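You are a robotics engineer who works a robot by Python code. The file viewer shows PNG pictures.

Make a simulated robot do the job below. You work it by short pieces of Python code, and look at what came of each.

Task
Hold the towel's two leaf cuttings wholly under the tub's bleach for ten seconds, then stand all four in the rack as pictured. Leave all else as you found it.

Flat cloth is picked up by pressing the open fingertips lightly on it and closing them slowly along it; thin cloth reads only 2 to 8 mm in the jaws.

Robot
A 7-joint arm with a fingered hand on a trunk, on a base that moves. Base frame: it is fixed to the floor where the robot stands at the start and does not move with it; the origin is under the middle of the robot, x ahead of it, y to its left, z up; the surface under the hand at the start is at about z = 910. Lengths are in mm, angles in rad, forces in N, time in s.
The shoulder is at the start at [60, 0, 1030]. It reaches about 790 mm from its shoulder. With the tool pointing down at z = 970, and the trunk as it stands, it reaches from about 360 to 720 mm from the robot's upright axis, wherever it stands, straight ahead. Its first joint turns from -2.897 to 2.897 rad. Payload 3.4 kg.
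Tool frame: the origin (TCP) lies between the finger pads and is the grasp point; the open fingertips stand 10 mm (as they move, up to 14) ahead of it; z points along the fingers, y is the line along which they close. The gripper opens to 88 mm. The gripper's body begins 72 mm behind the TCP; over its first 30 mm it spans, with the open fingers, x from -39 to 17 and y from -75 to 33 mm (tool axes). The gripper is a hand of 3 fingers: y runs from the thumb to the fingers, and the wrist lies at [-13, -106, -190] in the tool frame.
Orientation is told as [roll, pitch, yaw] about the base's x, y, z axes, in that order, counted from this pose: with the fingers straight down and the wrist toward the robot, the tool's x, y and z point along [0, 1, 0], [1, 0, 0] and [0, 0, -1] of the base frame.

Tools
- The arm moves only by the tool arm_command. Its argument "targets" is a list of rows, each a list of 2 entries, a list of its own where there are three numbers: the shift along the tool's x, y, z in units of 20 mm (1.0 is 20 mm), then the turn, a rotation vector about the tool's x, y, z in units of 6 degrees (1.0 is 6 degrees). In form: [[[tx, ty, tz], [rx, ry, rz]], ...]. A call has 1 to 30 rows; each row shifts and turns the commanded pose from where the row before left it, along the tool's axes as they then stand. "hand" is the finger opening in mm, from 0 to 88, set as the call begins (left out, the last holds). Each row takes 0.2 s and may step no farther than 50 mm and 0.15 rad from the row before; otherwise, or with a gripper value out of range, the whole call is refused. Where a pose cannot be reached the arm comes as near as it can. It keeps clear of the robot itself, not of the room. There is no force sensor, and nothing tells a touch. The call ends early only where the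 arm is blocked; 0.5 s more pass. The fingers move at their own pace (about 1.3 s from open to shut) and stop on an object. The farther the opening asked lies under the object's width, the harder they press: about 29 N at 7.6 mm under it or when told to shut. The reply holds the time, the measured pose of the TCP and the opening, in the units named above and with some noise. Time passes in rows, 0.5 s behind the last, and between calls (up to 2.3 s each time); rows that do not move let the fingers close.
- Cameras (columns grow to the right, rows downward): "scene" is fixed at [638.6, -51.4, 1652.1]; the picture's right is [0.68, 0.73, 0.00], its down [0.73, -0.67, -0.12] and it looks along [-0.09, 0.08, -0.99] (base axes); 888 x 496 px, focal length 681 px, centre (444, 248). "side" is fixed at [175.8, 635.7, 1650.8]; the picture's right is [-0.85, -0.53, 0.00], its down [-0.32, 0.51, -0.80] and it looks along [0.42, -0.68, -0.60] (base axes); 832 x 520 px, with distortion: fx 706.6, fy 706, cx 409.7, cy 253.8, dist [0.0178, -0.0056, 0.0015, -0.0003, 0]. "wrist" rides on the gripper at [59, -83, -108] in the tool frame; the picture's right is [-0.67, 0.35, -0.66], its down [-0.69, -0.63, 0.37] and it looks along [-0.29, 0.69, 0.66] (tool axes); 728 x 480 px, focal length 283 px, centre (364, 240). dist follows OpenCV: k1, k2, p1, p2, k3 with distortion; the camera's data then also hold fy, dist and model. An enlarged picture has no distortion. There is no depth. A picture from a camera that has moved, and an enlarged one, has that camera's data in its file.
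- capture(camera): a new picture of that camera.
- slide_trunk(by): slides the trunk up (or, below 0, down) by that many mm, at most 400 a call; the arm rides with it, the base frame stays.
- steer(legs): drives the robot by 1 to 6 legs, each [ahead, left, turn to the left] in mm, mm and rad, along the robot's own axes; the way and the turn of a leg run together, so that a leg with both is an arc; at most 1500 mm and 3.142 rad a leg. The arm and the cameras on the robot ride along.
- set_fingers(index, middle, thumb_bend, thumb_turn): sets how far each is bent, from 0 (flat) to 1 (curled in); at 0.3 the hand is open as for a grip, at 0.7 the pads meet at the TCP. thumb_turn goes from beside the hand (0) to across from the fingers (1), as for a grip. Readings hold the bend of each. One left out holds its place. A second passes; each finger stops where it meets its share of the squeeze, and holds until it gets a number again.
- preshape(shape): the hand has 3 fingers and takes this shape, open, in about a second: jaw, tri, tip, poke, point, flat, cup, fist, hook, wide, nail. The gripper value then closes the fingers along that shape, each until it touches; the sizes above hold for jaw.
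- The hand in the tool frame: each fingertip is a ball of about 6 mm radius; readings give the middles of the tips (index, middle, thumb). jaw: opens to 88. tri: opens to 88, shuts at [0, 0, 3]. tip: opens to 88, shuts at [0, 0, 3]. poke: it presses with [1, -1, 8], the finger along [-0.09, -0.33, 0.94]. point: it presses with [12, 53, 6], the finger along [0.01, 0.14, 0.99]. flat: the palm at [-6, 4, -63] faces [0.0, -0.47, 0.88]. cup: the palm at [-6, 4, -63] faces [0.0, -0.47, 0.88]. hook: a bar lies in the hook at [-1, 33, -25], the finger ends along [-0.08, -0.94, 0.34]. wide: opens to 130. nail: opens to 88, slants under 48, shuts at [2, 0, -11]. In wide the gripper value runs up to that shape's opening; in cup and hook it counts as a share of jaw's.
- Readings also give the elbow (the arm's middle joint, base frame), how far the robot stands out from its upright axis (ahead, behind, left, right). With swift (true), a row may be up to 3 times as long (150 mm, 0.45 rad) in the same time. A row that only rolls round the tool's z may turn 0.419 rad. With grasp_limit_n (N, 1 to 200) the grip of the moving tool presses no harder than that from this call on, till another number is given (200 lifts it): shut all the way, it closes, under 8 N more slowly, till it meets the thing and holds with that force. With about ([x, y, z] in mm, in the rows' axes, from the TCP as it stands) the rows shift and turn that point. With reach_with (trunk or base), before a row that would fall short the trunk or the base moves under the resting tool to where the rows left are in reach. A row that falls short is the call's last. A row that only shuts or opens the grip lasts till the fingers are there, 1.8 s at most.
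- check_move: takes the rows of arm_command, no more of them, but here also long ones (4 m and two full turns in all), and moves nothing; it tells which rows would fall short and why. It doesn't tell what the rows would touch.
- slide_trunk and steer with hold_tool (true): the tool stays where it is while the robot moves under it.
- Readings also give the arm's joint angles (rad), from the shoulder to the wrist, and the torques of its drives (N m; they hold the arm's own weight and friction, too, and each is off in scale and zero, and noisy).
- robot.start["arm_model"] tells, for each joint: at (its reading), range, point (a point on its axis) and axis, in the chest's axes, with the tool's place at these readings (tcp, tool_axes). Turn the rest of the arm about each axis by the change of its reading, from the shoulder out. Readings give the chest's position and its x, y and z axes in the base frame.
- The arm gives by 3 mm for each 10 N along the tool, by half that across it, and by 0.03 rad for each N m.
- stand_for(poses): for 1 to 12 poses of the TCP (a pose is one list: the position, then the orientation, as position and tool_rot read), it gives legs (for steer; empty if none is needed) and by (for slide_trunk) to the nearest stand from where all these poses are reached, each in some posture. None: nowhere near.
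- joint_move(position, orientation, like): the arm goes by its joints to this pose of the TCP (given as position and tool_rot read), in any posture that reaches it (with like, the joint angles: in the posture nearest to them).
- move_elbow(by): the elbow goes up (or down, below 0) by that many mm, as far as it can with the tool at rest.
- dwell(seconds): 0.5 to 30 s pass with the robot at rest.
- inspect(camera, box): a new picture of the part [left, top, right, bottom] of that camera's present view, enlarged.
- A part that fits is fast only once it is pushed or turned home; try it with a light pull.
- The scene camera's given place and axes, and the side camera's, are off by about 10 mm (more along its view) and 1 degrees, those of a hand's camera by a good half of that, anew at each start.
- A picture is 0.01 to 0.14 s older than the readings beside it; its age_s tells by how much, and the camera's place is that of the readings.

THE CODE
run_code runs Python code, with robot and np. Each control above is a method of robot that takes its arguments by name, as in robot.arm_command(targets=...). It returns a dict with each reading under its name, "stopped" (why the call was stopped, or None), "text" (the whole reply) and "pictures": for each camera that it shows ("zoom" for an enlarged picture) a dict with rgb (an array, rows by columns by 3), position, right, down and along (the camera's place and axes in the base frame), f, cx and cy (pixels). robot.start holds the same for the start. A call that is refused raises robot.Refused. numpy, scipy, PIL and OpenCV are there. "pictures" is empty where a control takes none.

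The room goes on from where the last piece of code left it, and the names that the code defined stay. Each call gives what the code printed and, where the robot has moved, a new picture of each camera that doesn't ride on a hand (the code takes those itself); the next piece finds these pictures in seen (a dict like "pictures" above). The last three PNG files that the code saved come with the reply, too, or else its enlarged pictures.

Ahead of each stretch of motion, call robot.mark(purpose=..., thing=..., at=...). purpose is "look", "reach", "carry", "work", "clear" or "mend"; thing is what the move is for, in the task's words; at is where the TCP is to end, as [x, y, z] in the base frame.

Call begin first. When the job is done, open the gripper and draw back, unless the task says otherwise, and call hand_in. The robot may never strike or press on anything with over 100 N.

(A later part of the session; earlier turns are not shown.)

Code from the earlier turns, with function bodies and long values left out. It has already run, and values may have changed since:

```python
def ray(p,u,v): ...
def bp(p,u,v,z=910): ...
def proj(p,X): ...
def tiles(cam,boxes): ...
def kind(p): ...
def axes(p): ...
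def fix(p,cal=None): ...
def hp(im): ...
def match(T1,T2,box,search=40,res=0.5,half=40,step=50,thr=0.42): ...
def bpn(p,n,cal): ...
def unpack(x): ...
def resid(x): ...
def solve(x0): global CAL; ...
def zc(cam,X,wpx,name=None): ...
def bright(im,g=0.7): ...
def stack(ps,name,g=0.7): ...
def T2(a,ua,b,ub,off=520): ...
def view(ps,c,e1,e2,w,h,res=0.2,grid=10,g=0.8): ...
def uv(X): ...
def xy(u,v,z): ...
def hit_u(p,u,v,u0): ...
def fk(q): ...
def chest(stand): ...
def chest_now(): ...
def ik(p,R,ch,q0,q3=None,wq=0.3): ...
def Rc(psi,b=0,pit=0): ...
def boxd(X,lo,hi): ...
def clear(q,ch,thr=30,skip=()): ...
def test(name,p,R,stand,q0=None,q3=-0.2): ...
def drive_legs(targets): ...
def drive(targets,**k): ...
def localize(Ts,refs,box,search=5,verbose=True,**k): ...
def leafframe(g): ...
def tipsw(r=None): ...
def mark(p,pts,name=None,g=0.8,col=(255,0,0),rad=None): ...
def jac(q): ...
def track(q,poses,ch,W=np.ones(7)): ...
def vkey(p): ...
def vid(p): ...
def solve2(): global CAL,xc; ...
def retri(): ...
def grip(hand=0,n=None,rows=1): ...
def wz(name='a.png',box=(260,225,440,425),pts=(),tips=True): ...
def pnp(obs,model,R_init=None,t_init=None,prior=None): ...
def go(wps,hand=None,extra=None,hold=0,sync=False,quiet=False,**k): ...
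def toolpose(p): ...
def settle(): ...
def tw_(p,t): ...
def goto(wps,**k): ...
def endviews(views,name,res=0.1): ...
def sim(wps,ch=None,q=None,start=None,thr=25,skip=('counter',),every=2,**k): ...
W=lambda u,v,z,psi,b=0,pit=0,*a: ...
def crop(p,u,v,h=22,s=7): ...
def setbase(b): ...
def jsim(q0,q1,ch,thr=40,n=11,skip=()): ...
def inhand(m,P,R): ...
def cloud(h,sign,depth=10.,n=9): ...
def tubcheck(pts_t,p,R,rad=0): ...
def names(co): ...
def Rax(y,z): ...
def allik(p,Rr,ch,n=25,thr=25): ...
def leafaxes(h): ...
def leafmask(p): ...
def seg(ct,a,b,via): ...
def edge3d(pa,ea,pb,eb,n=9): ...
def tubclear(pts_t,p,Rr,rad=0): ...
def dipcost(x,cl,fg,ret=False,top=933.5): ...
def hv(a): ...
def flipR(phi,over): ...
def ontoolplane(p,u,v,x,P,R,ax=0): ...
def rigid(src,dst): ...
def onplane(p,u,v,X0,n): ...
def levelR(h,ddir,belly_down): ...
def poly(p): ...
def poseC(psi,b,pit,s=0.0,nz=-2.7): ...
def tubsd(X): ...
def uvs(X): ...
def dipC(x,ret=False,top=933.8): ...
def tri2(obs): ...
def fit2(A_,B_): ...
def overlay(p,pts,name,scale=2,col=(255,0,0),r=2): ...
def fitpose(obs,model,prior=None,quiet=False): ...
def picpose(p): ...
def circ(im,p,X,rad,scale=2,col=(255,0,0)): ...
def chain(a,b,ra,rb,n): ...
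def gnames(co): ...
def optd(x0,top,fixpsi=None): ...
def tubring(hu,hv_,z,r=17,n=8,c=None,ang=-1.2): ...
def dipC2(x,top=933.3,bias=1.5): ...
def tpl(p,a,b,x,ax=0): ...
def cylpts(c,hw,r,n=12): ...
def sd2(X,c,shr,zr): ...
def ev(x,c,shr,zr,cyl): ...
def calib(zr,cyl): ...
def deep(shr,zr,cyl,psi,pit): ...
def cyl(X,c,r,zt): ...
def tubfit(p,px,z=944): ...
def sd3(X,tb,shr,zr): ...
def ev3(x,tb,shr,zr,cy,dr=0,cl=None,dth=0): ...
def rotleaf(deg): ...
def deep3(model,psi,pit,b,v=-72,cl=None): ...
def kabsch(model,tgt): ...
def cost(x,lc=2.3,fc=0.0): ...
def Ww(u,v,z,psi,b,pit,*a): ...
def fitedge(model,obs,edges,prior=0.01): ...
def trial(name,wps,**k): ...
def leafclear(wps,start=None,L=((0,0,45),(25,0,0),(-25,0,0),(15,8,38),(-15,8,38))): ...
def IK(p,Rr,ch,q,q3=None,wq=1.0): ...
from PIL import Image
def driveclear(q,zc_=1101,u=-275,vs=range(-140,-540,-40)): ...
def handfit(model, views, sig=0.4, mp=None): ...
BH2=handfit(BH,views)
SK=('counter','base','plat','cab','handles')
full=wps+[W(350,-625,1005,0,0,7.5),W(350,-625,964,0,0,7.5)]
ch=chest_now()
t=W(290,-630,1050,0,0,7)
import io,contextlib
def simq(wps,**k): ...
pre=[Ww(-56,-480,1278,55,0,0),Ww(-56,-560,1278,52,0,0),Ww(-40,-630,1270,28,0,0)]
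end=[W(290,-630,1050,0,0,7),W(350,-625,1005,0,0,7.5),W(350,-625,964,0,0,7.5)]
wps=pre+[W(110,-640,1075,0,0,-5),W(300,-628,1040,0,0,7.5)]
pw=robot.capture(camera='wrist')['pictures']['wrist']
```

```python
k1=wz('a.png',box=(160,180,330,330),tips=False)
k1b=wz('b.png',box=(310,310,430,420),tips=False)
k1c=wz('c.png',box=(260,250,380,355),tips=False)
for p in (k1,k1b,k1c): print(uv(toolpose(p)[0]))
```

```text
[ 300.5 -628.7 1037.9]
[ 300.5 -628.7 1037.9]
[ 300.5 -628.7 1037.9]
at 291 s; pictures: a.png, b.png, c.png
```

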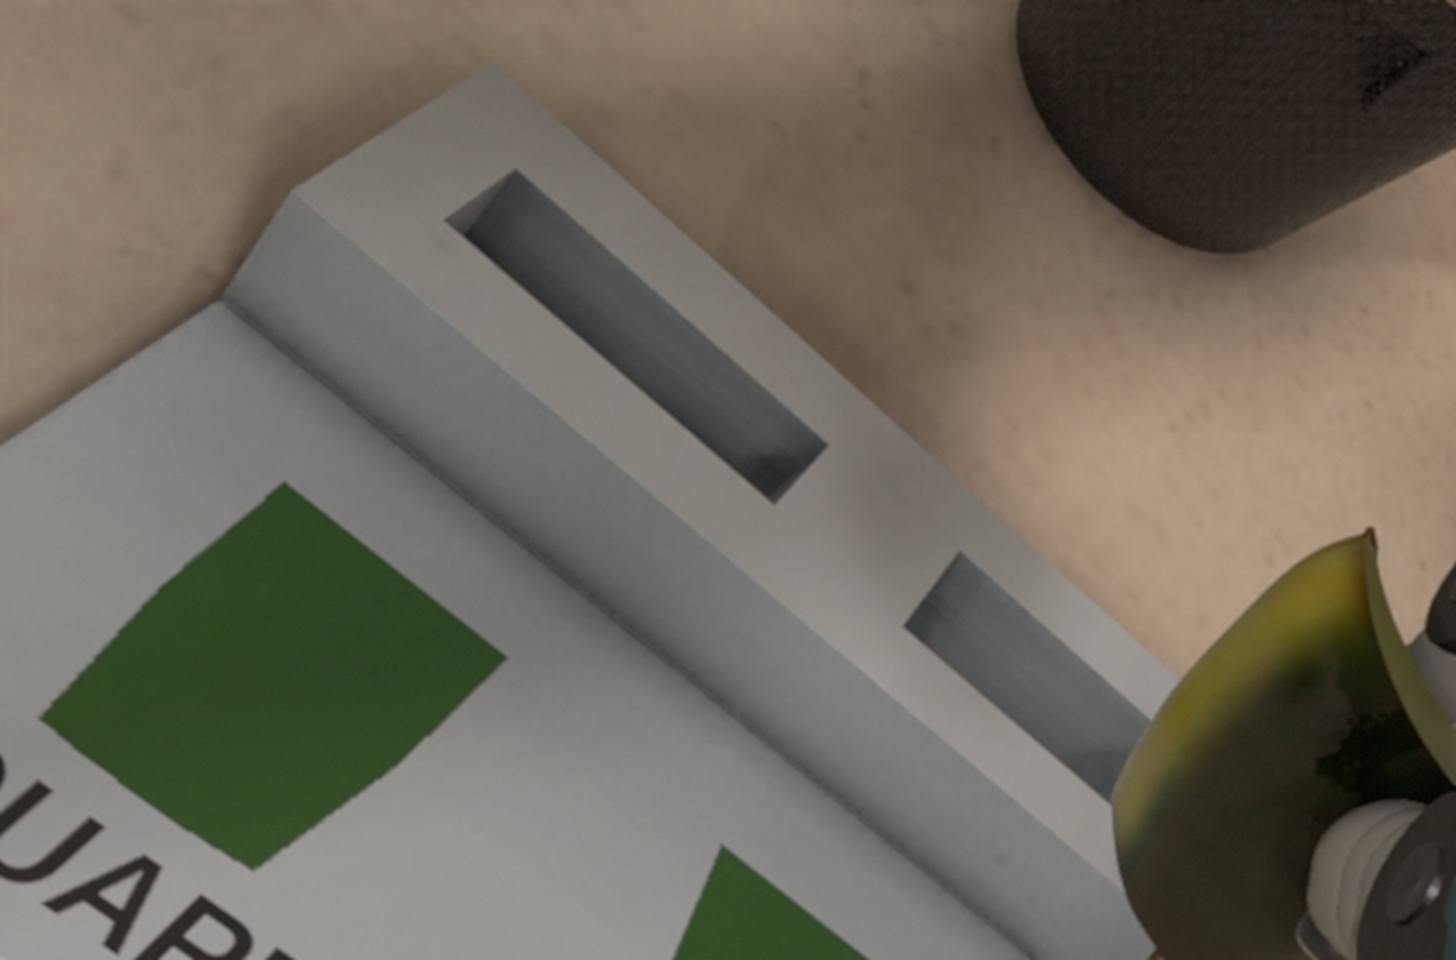

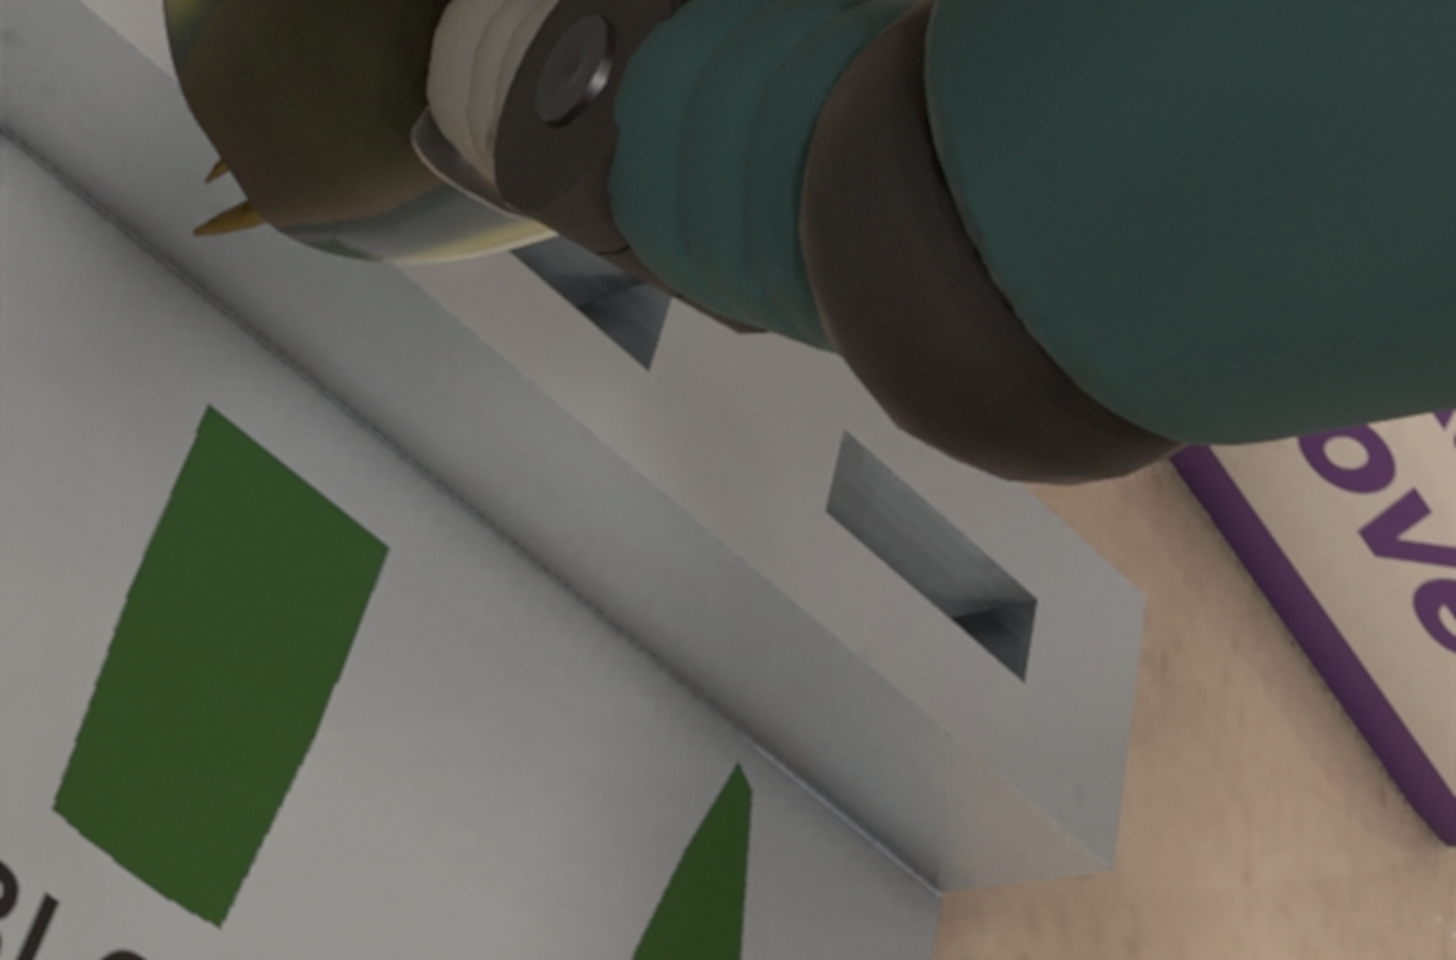

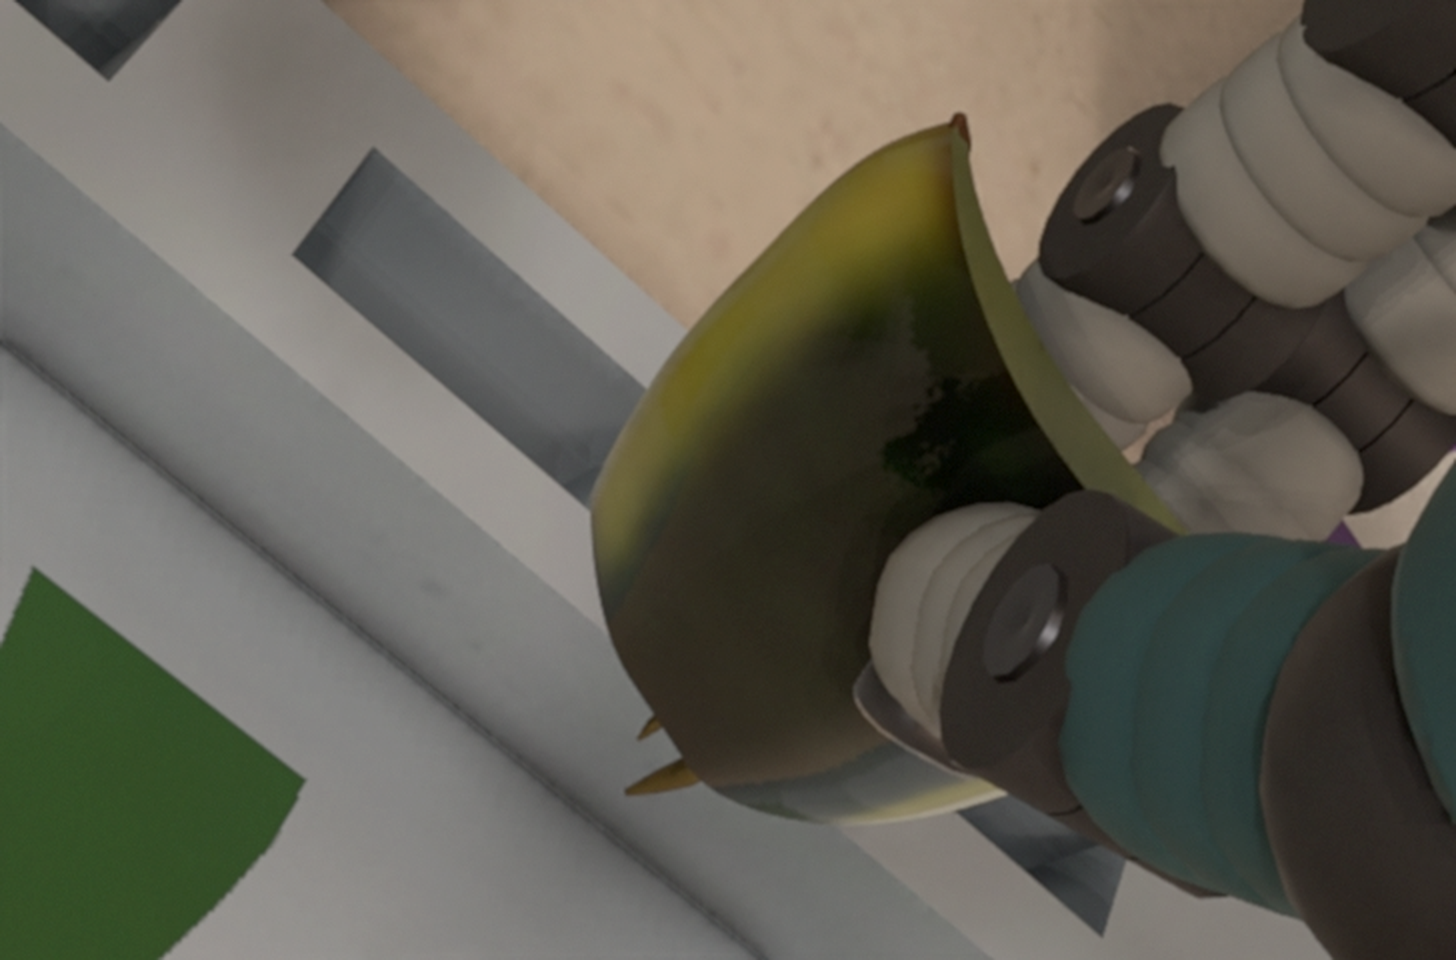

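```python
ob1={'s1FL':(k1,516,170),'s1NL':(k1,444,219),'s1FR':(k1,828,444),'s1NR':(k1,775,504),'s2FL':(k1,960,551),'s2NL':(k1,904,626),'tFL':(k1,492,65),'tNL':(k1,294,189),
's3NR':(k1b,649,371),'s4FL':(k1b,846,430),'s4NL':(k1b,826,510),'s4FR':(k1b,1037,600),'s4NR':(k1b,1025,683),'tFR':(k1b,1147,597),'tNR':(k1b,1113,868)}
for k,(p,a,b) in ob1.items(): print(k,uv(bp(fix(p),a/2,b/2,941.7)))
for k,(p,a,b) in {'bNL':(k1,221,299),'bNR':(k1b,941,893)}.items():
    for z in (914,917,920): print(k,uv(bp(fix(p),a/2,b/2,z)))
Pn,Rn=toolpose(k1c)
for k in ['tr','br','root']: print(k,np.round(np.array(proj(fix(k1c),Pn+Rn@BH2[k]))*2,1),uv(Pn+Rn@BH2[k]))
```

```text
s1FL [ 362.2 -533.4  941.7]
s1NL [ 350.3 -533.2  941.7]
s1FR [ 362.4 -582.   941.7]
s1NR [ 350.3 -582.1  941.7]
s2FL [ 363.6 -603.8  941.7]
s2NL [ 349.2 -603.8  941.7]
tFL [ 371.6 -522.   941.7]
tNL [ 340.6 -521.8  941.7]
s3NR [ 350.4 -710.1  941.7]
s4FL [ 361.5 -738.6  941.7]
s4NL [ 351.7 -738.4  941.7]
s4FR [ 361.3 -772.9  941.7]
s4NR [ 351.6 -773.1  941.7]
tFR [ 372.5 -791.7  941.7]
tNR [ 340.8 -791.6  941.7]
bNL [ 341.6 -521.4  914. ]
bNL [ 339.8 -522.   917. ]
bNL [ 338.  -522.6  920. ]
bNR [ 341.9 -794.2  914. ]
bNR [ 340.1 -791.1  917. ]
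bNR [ 338.3 -788.   920. ]
tr [950.1 119.9] [ 308.2 -607.5 1045.1]
br [593.1 488.9] [ 306.6 -616.1 1002.6]
root [623.5 792.3] [ 299.  -632.9  990.7]
at 291 s; pictures: none, as the robot has not moved
```

```python
wps=[W(345,-623,1012,0,0,7.5,25),W(354,-621.9,995,0,0,7.5,12)]
simq(wps)
robot.mark(purpose='carry',thing='rooted leaf cutting',at=[float(x) for x in xy(354,-621.9,995)])
r=goto(wps)
k2=wz('a.png',box=(260,255,380,360),tips=False)
k2b=wz('b.png',box=(130,150,430,430),tips=False)
```

```text
4 [0.15, 0.59, -0.17, 1.53, 0.83, 0.37, -0.94] e0 [ -44. -541. 1300.] [ 224. -635. 1169.] {'leaves': (74, 'fore'), 'gloves': (72, 'hand10'), 'rack': (73, 'hand10')}
    rows 5 maxerr 0.0 max dq [0.  0.1 0.  0.1 0.  0.  0. ] worst {'leaves': (74, 'fore', 4), 'gloves': (72, 'hand10', 4), 'rack': (73, 'hand10', 4)} end [0.15, 0.59, -0.17, 1.53, 0.83, 0.37, -0.94]
t 292.7 stopped None gap 1.3 q [0.162, 0.585, -0.152, 1.536, 0.843, 0.367, -0.956] 
 uv [ 354.5 -621.2  995.8] err [0.5 0.7 0.8] rot err [ 0.2 -0.5  0.1] elbow [ -46. -544. 1300.] 
 tips [[359.3, -615.4, 993.5], [359.6, -629.7, 993.7], [347.1, -620.3, 992.1]] tq [0.49, -10.98, -0.24, -5.18, 0.23, -0.35, -0.03]
at 293 s; pictures: scene, side, a.png, b.png
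```

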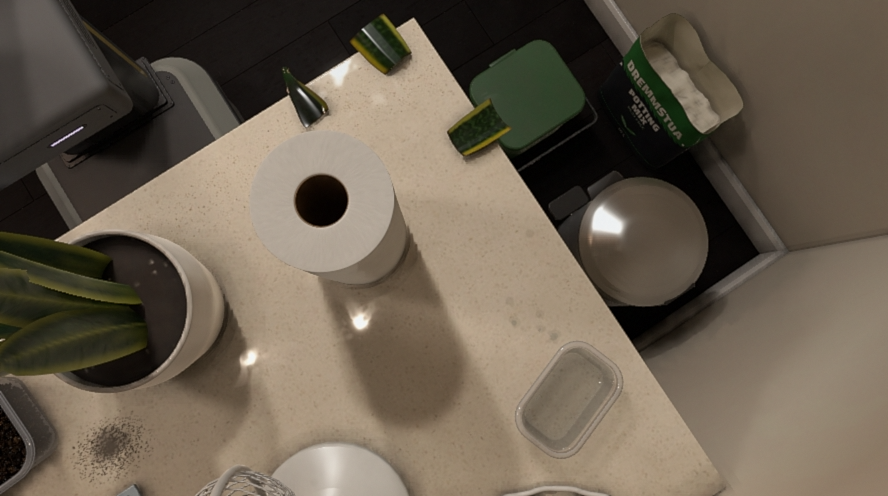

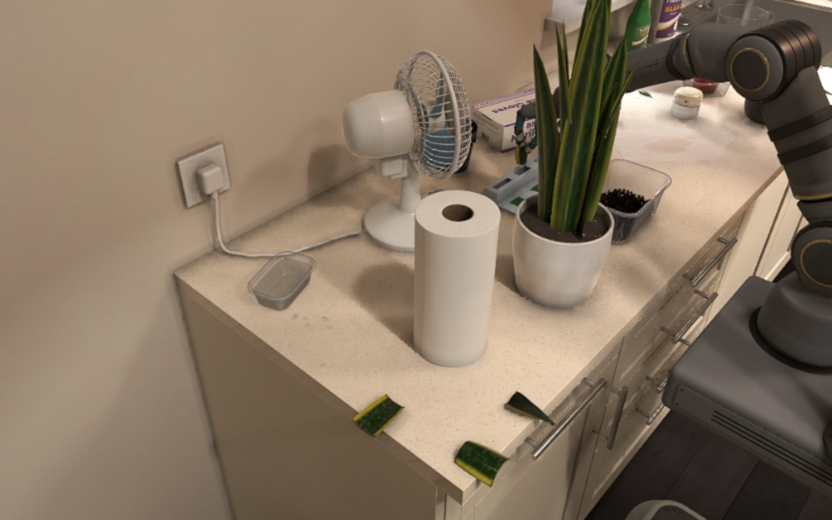

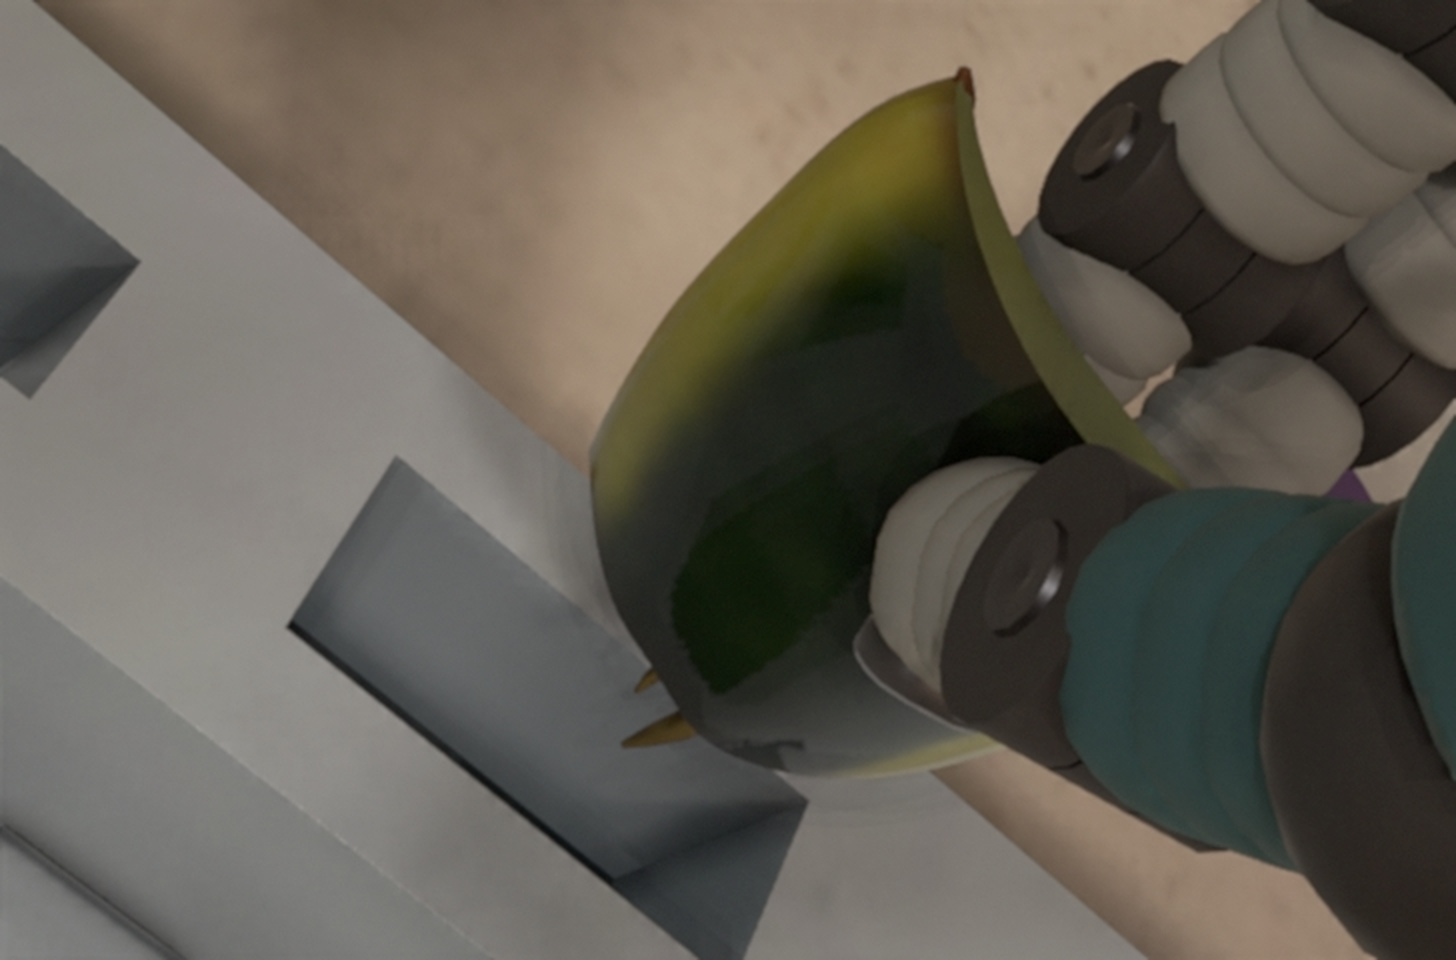

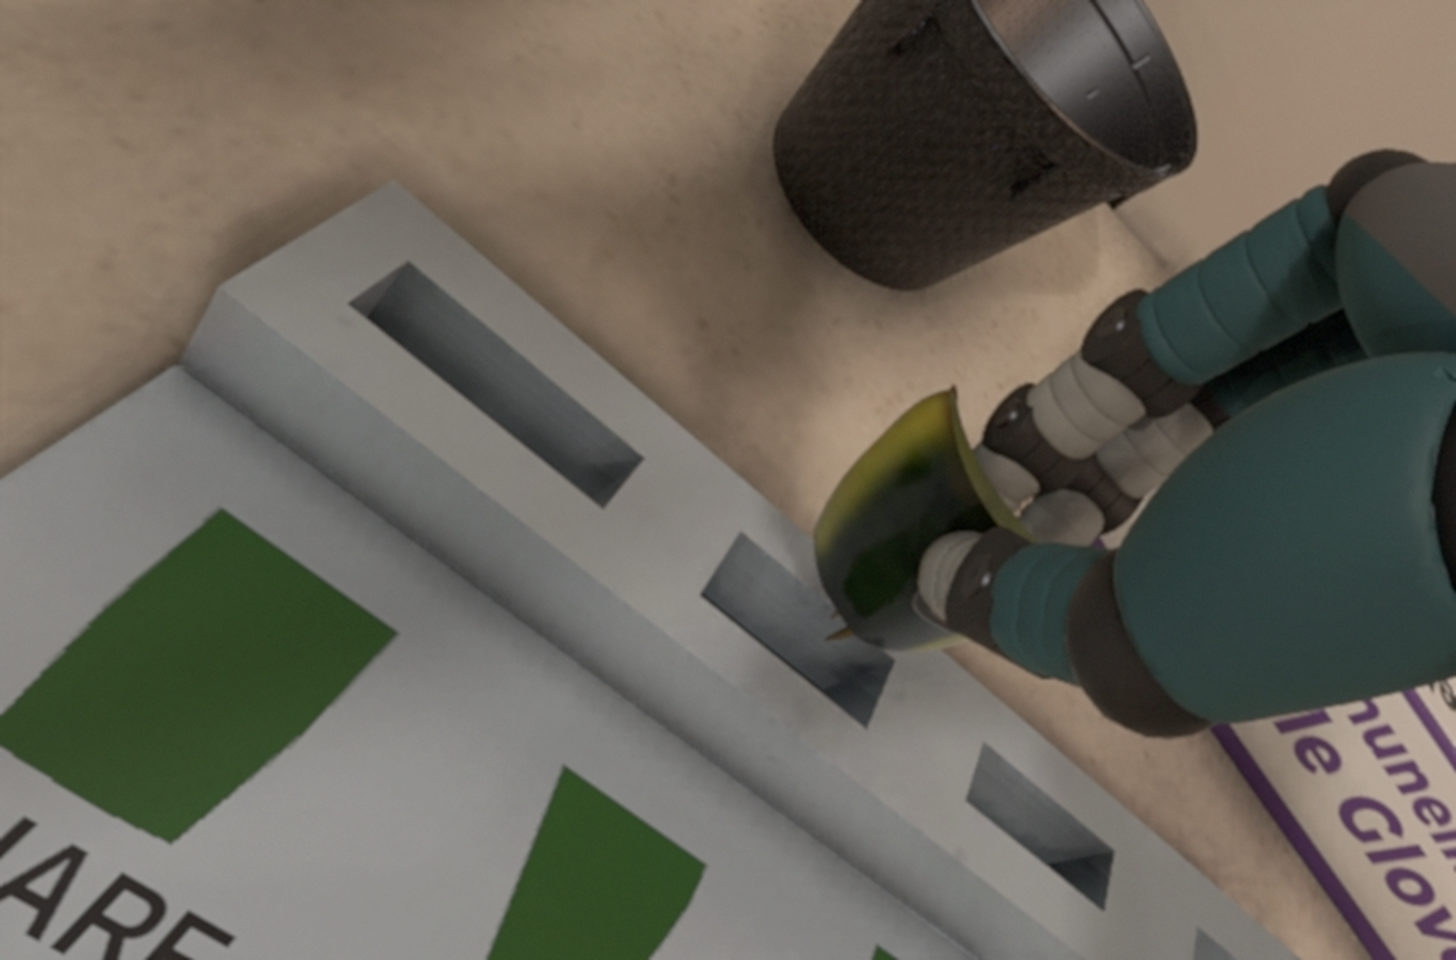

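```python
ob2={'s2FL':(k2,397,456),'s2NL':(k2,287,626),'s2FR':(k2,808,801),'s1FR':(k2,140,261),'s1NR':(k2,31,398)}
ob2b={'s1FL':(k2b,408,262),'s1NL':(k2b,349,303),'s2NR':(k2b,867,727),'s3FL':(k2b,985,744),'s3NL':(k2b,967,799),'s3FR':(k2b,1114,852),'s3NR':(k2b,1104,910),'tFL':(k2b,394,180),'tNL':(k2b,221,288)}
for k,(p,a,b) in {**ob2,**ob2b}.items():
    s=''
    if k in ob1:
        p0,a0,b0=ob1[k]; s=uv(tri2([(p,a/2,b/2),(p0,a0/2,b0/2)]))
    print(k,uv(bp(fix(p),a/2,b/2,941.7)),s)
print('floor corner',[uv(bp(fix(k2),614/2,880/2,z)) for z in (914,916,918,920)])
Pn,Rn=toolpose(k2)
for k in ['tr','br','bl','root','L5','R5','L3','R3','k0','k3']: print(k,uv(Pn+Rn@BH2[k]))
s2=zc('side',xy(356,-623,960),70,'c.png')
Image.fromarray(s2['rgb']).resize((1664,1040),Image.LANCZOS).save('c.png')
```

```text
s2FL [ 364.2 -603.4  941.7] [ 366.9 -604.6  937.6]
s2NL [ 349.7 -603.4  941.7] [ 352.1 -604.6  937.6]
s2FR [ 364.1 -643.1  941.7] 
s1FR [ 363.  -581.7  941.7] [ 366.  -582.4  937.2]
s1NR [ 350.8 -581.8  941.7] [ 353.1 -582.4  937.9]
s1FL [ 362.8 -533.1  941.7] [ 365.9 -532.5  937. ]
s1NL [ 351.  -533.1  941.7] [ 354.4 -532.1  936.1]
s2NR [ 349.9 -643.1  941.7] 
s3FL [ 362.7 -669.3  941.7] 
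s3NL [ 351.2 -669.   941.7] 
s3FR [ 362.6 -709.4  941.7] 
s3NR [ 351.  -709.4  941.7] [ 352.9 -712.7  938.4]
tFL [ 372.8 -521.5  941.7] [ 378.8 -519.7  933.3]
tNL [ 340.9 -521.8  941.7] [ 342.  -521.3  939.5]
floor corner [array([ 366.3, -645.1,  914. ]), array([ 365.1, -644.1,  916. ]), array([ 363.9, -643.2,  918. ]), array([ 362.8, -642.2,  920. ])]
tr [ 362.  -600.  1003.2]
br [ 361.1 -608.3  960.7]
bl [ 360.5 -638.   955.1]
root [ 353.8 -625.   948.6]
L5 [ 361.4 -645.1  985.9]
R5 [ 362.4 -600.5  986.1]
L3 [ 361.2 -642.   973.9]
R3 [ 362.2 -602.9  975. ]
k0 [ 352.4 -622.2  957.8]
k3 [ 352.  -621.3  974.2]
at 293 s; pictures: c.png
```

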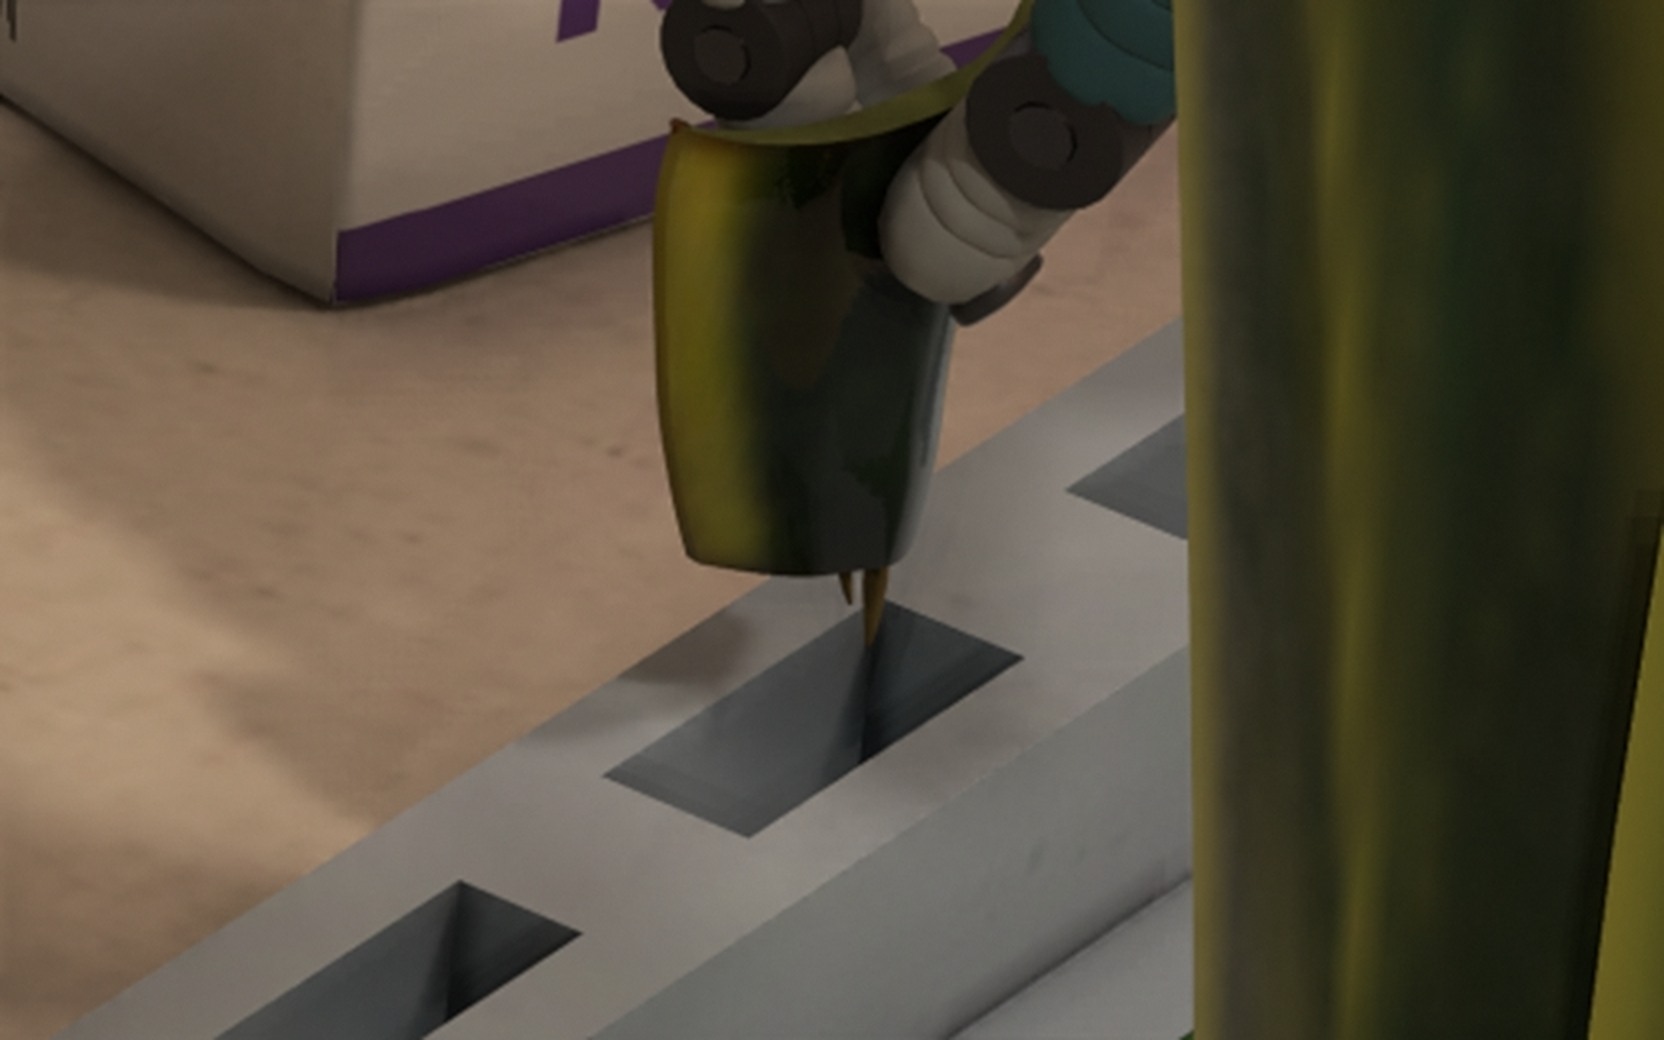

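```python
ZT=941.7
UC=357.0
RK={}
for n,(vc,L,Wd) in {'s1':(-557.4,48.7,12.0),'s2':(-623.25,39.7,14.4),'s3':(-689.3,40.3,11.7),'s4':(-755.3,34.5,9.7)}.items():
    for a,su in (('F',1),('N',-1)):
        for b,sv in (('L',1),('R',-1)):
            RK[n+a+b]=xy(UC+su*Wd/2,vc+sv*L/2,ZT)
RK['tFL']=xy(372.8,-521.6,ZT);RK['tNL']=xy(341.2,-521.6,ZT);RK['tFR']=xy(372.8,-791.2,ZT);RK['tNR']=xy(341.2,-791.2,ZT)
def relray(p,ref,a,b,quiet=False):
    # ray of pixel (a,b), shifted so that the rack's corners fall on their model
    offs=[]
    for k,x,y in ref:
        o,d=ray(fix(p),x,y);d=d/np.linalg.norm(d);e=RK[k]-o;offs.append(e-(e@d)*d)
    off=np.mean(offs,0)
    if not quiet: print('off',np.round(off,1),'spread',np.round(np.std(offs,0),2))
    o,d=ray(fix(p),a,b);return o+off,d/np.linalg.norm(d)
def meet(rs):
    Am=sum(np.eye(3)-np.outer(d,d) for o,d in rs);bm=sum((np.eye(3)-np.outer(d,d))@o for o,d in rs)
    X=np.linalg.solve(Am,bm);return X,[round(float(np.linalg.norm(np.cross(X-o,d))),2) for o,d in rs]
h=lambda L:[(k,a/2,b/2) for k,a,b in L]
refS=h([('s2FL',603,776),('s2NL',749,838),('s2FR',884,597),('s2NR',1024,657),('s1FR',460,880),('s1NR',582,933),('s3FL',1066,490)])
refW=h([(k,a,b) for k,(p,a,b) in ob2.items()])
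for i,(k,a,b) in enumerate([('root',(869,650),(621,745)),('root2',(850,605),(635,693)),('br',(687,553),(591,468)),('tr',(674,121),(963,69))]):
    X,e=meet([relray(s2,refS,a[0]/2,a[1]/2,i>0),relray(k2,refW,b[0]/2,b[1]/2,i>0)]);print(k,uv(X),e)
```

```text
off [1.1 0.1 0.6] spread [0.2 0.1 0.1]
off [0.1 0.  0. ] spread [0.1 0.  0. ]
root [ 353.5 -624.6  948.9] [0.09, 0.09]
root2 [ 353.7 -621.4  954.3] [0.08, 0.08]
br [ 361.1 -609.   960.7] [1.18, 1.18]
tr [ 362.1 -600.  1004.4] [0.26, 0.26]
at 293 s; pictures: none, as the robot has not moved
```

```python
robot.mark(purpose='carry',thing='rooted leaf cutting',at=[float(x) for x in xy(354.4,-621.9,966)])
Pc,Rcur=settle()
r=goto([(Pc+(xy(-0.1,-0.7,0)-xy(0,0,0))+np.array([0,0,-15]),Rcur,8),(Pc+(xy(-0.1,-0.7,0)-xy(0,0,0))+np.array([0,0,-29.8]),Rcur,6)])
k3=wz('a.png',box=(260,255,380,360),tips=False)
s3=zc('side',xy(356,-623,950),70,'c.png')
Image.fromarray(s3['rgb']).resize((1664,1040),Image.LANCZOS).save('c.png')
```

```text
t 294.3 stopped None gap 1.3 q [0.234, 0.639, -0.056, 1.553, 0.911, 0.29, -1.066] 
 uv [ 353.3 -622.1  966.3] err [-1.2 -0.2  0.3] rot err [-0.   0.   0.1] elbow [ -37. -558. 1291.] 
 tips [[358.0, -616.3, 964.0], [358.3, -630.6, 964.2], [345.8, -621.2, 962.6]] tq [0.43, -11.18, 0.09, -4.95, 0.19, -0.27, -0.03]
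at 294 s; pictures: scene, side, a.png, c.png
```

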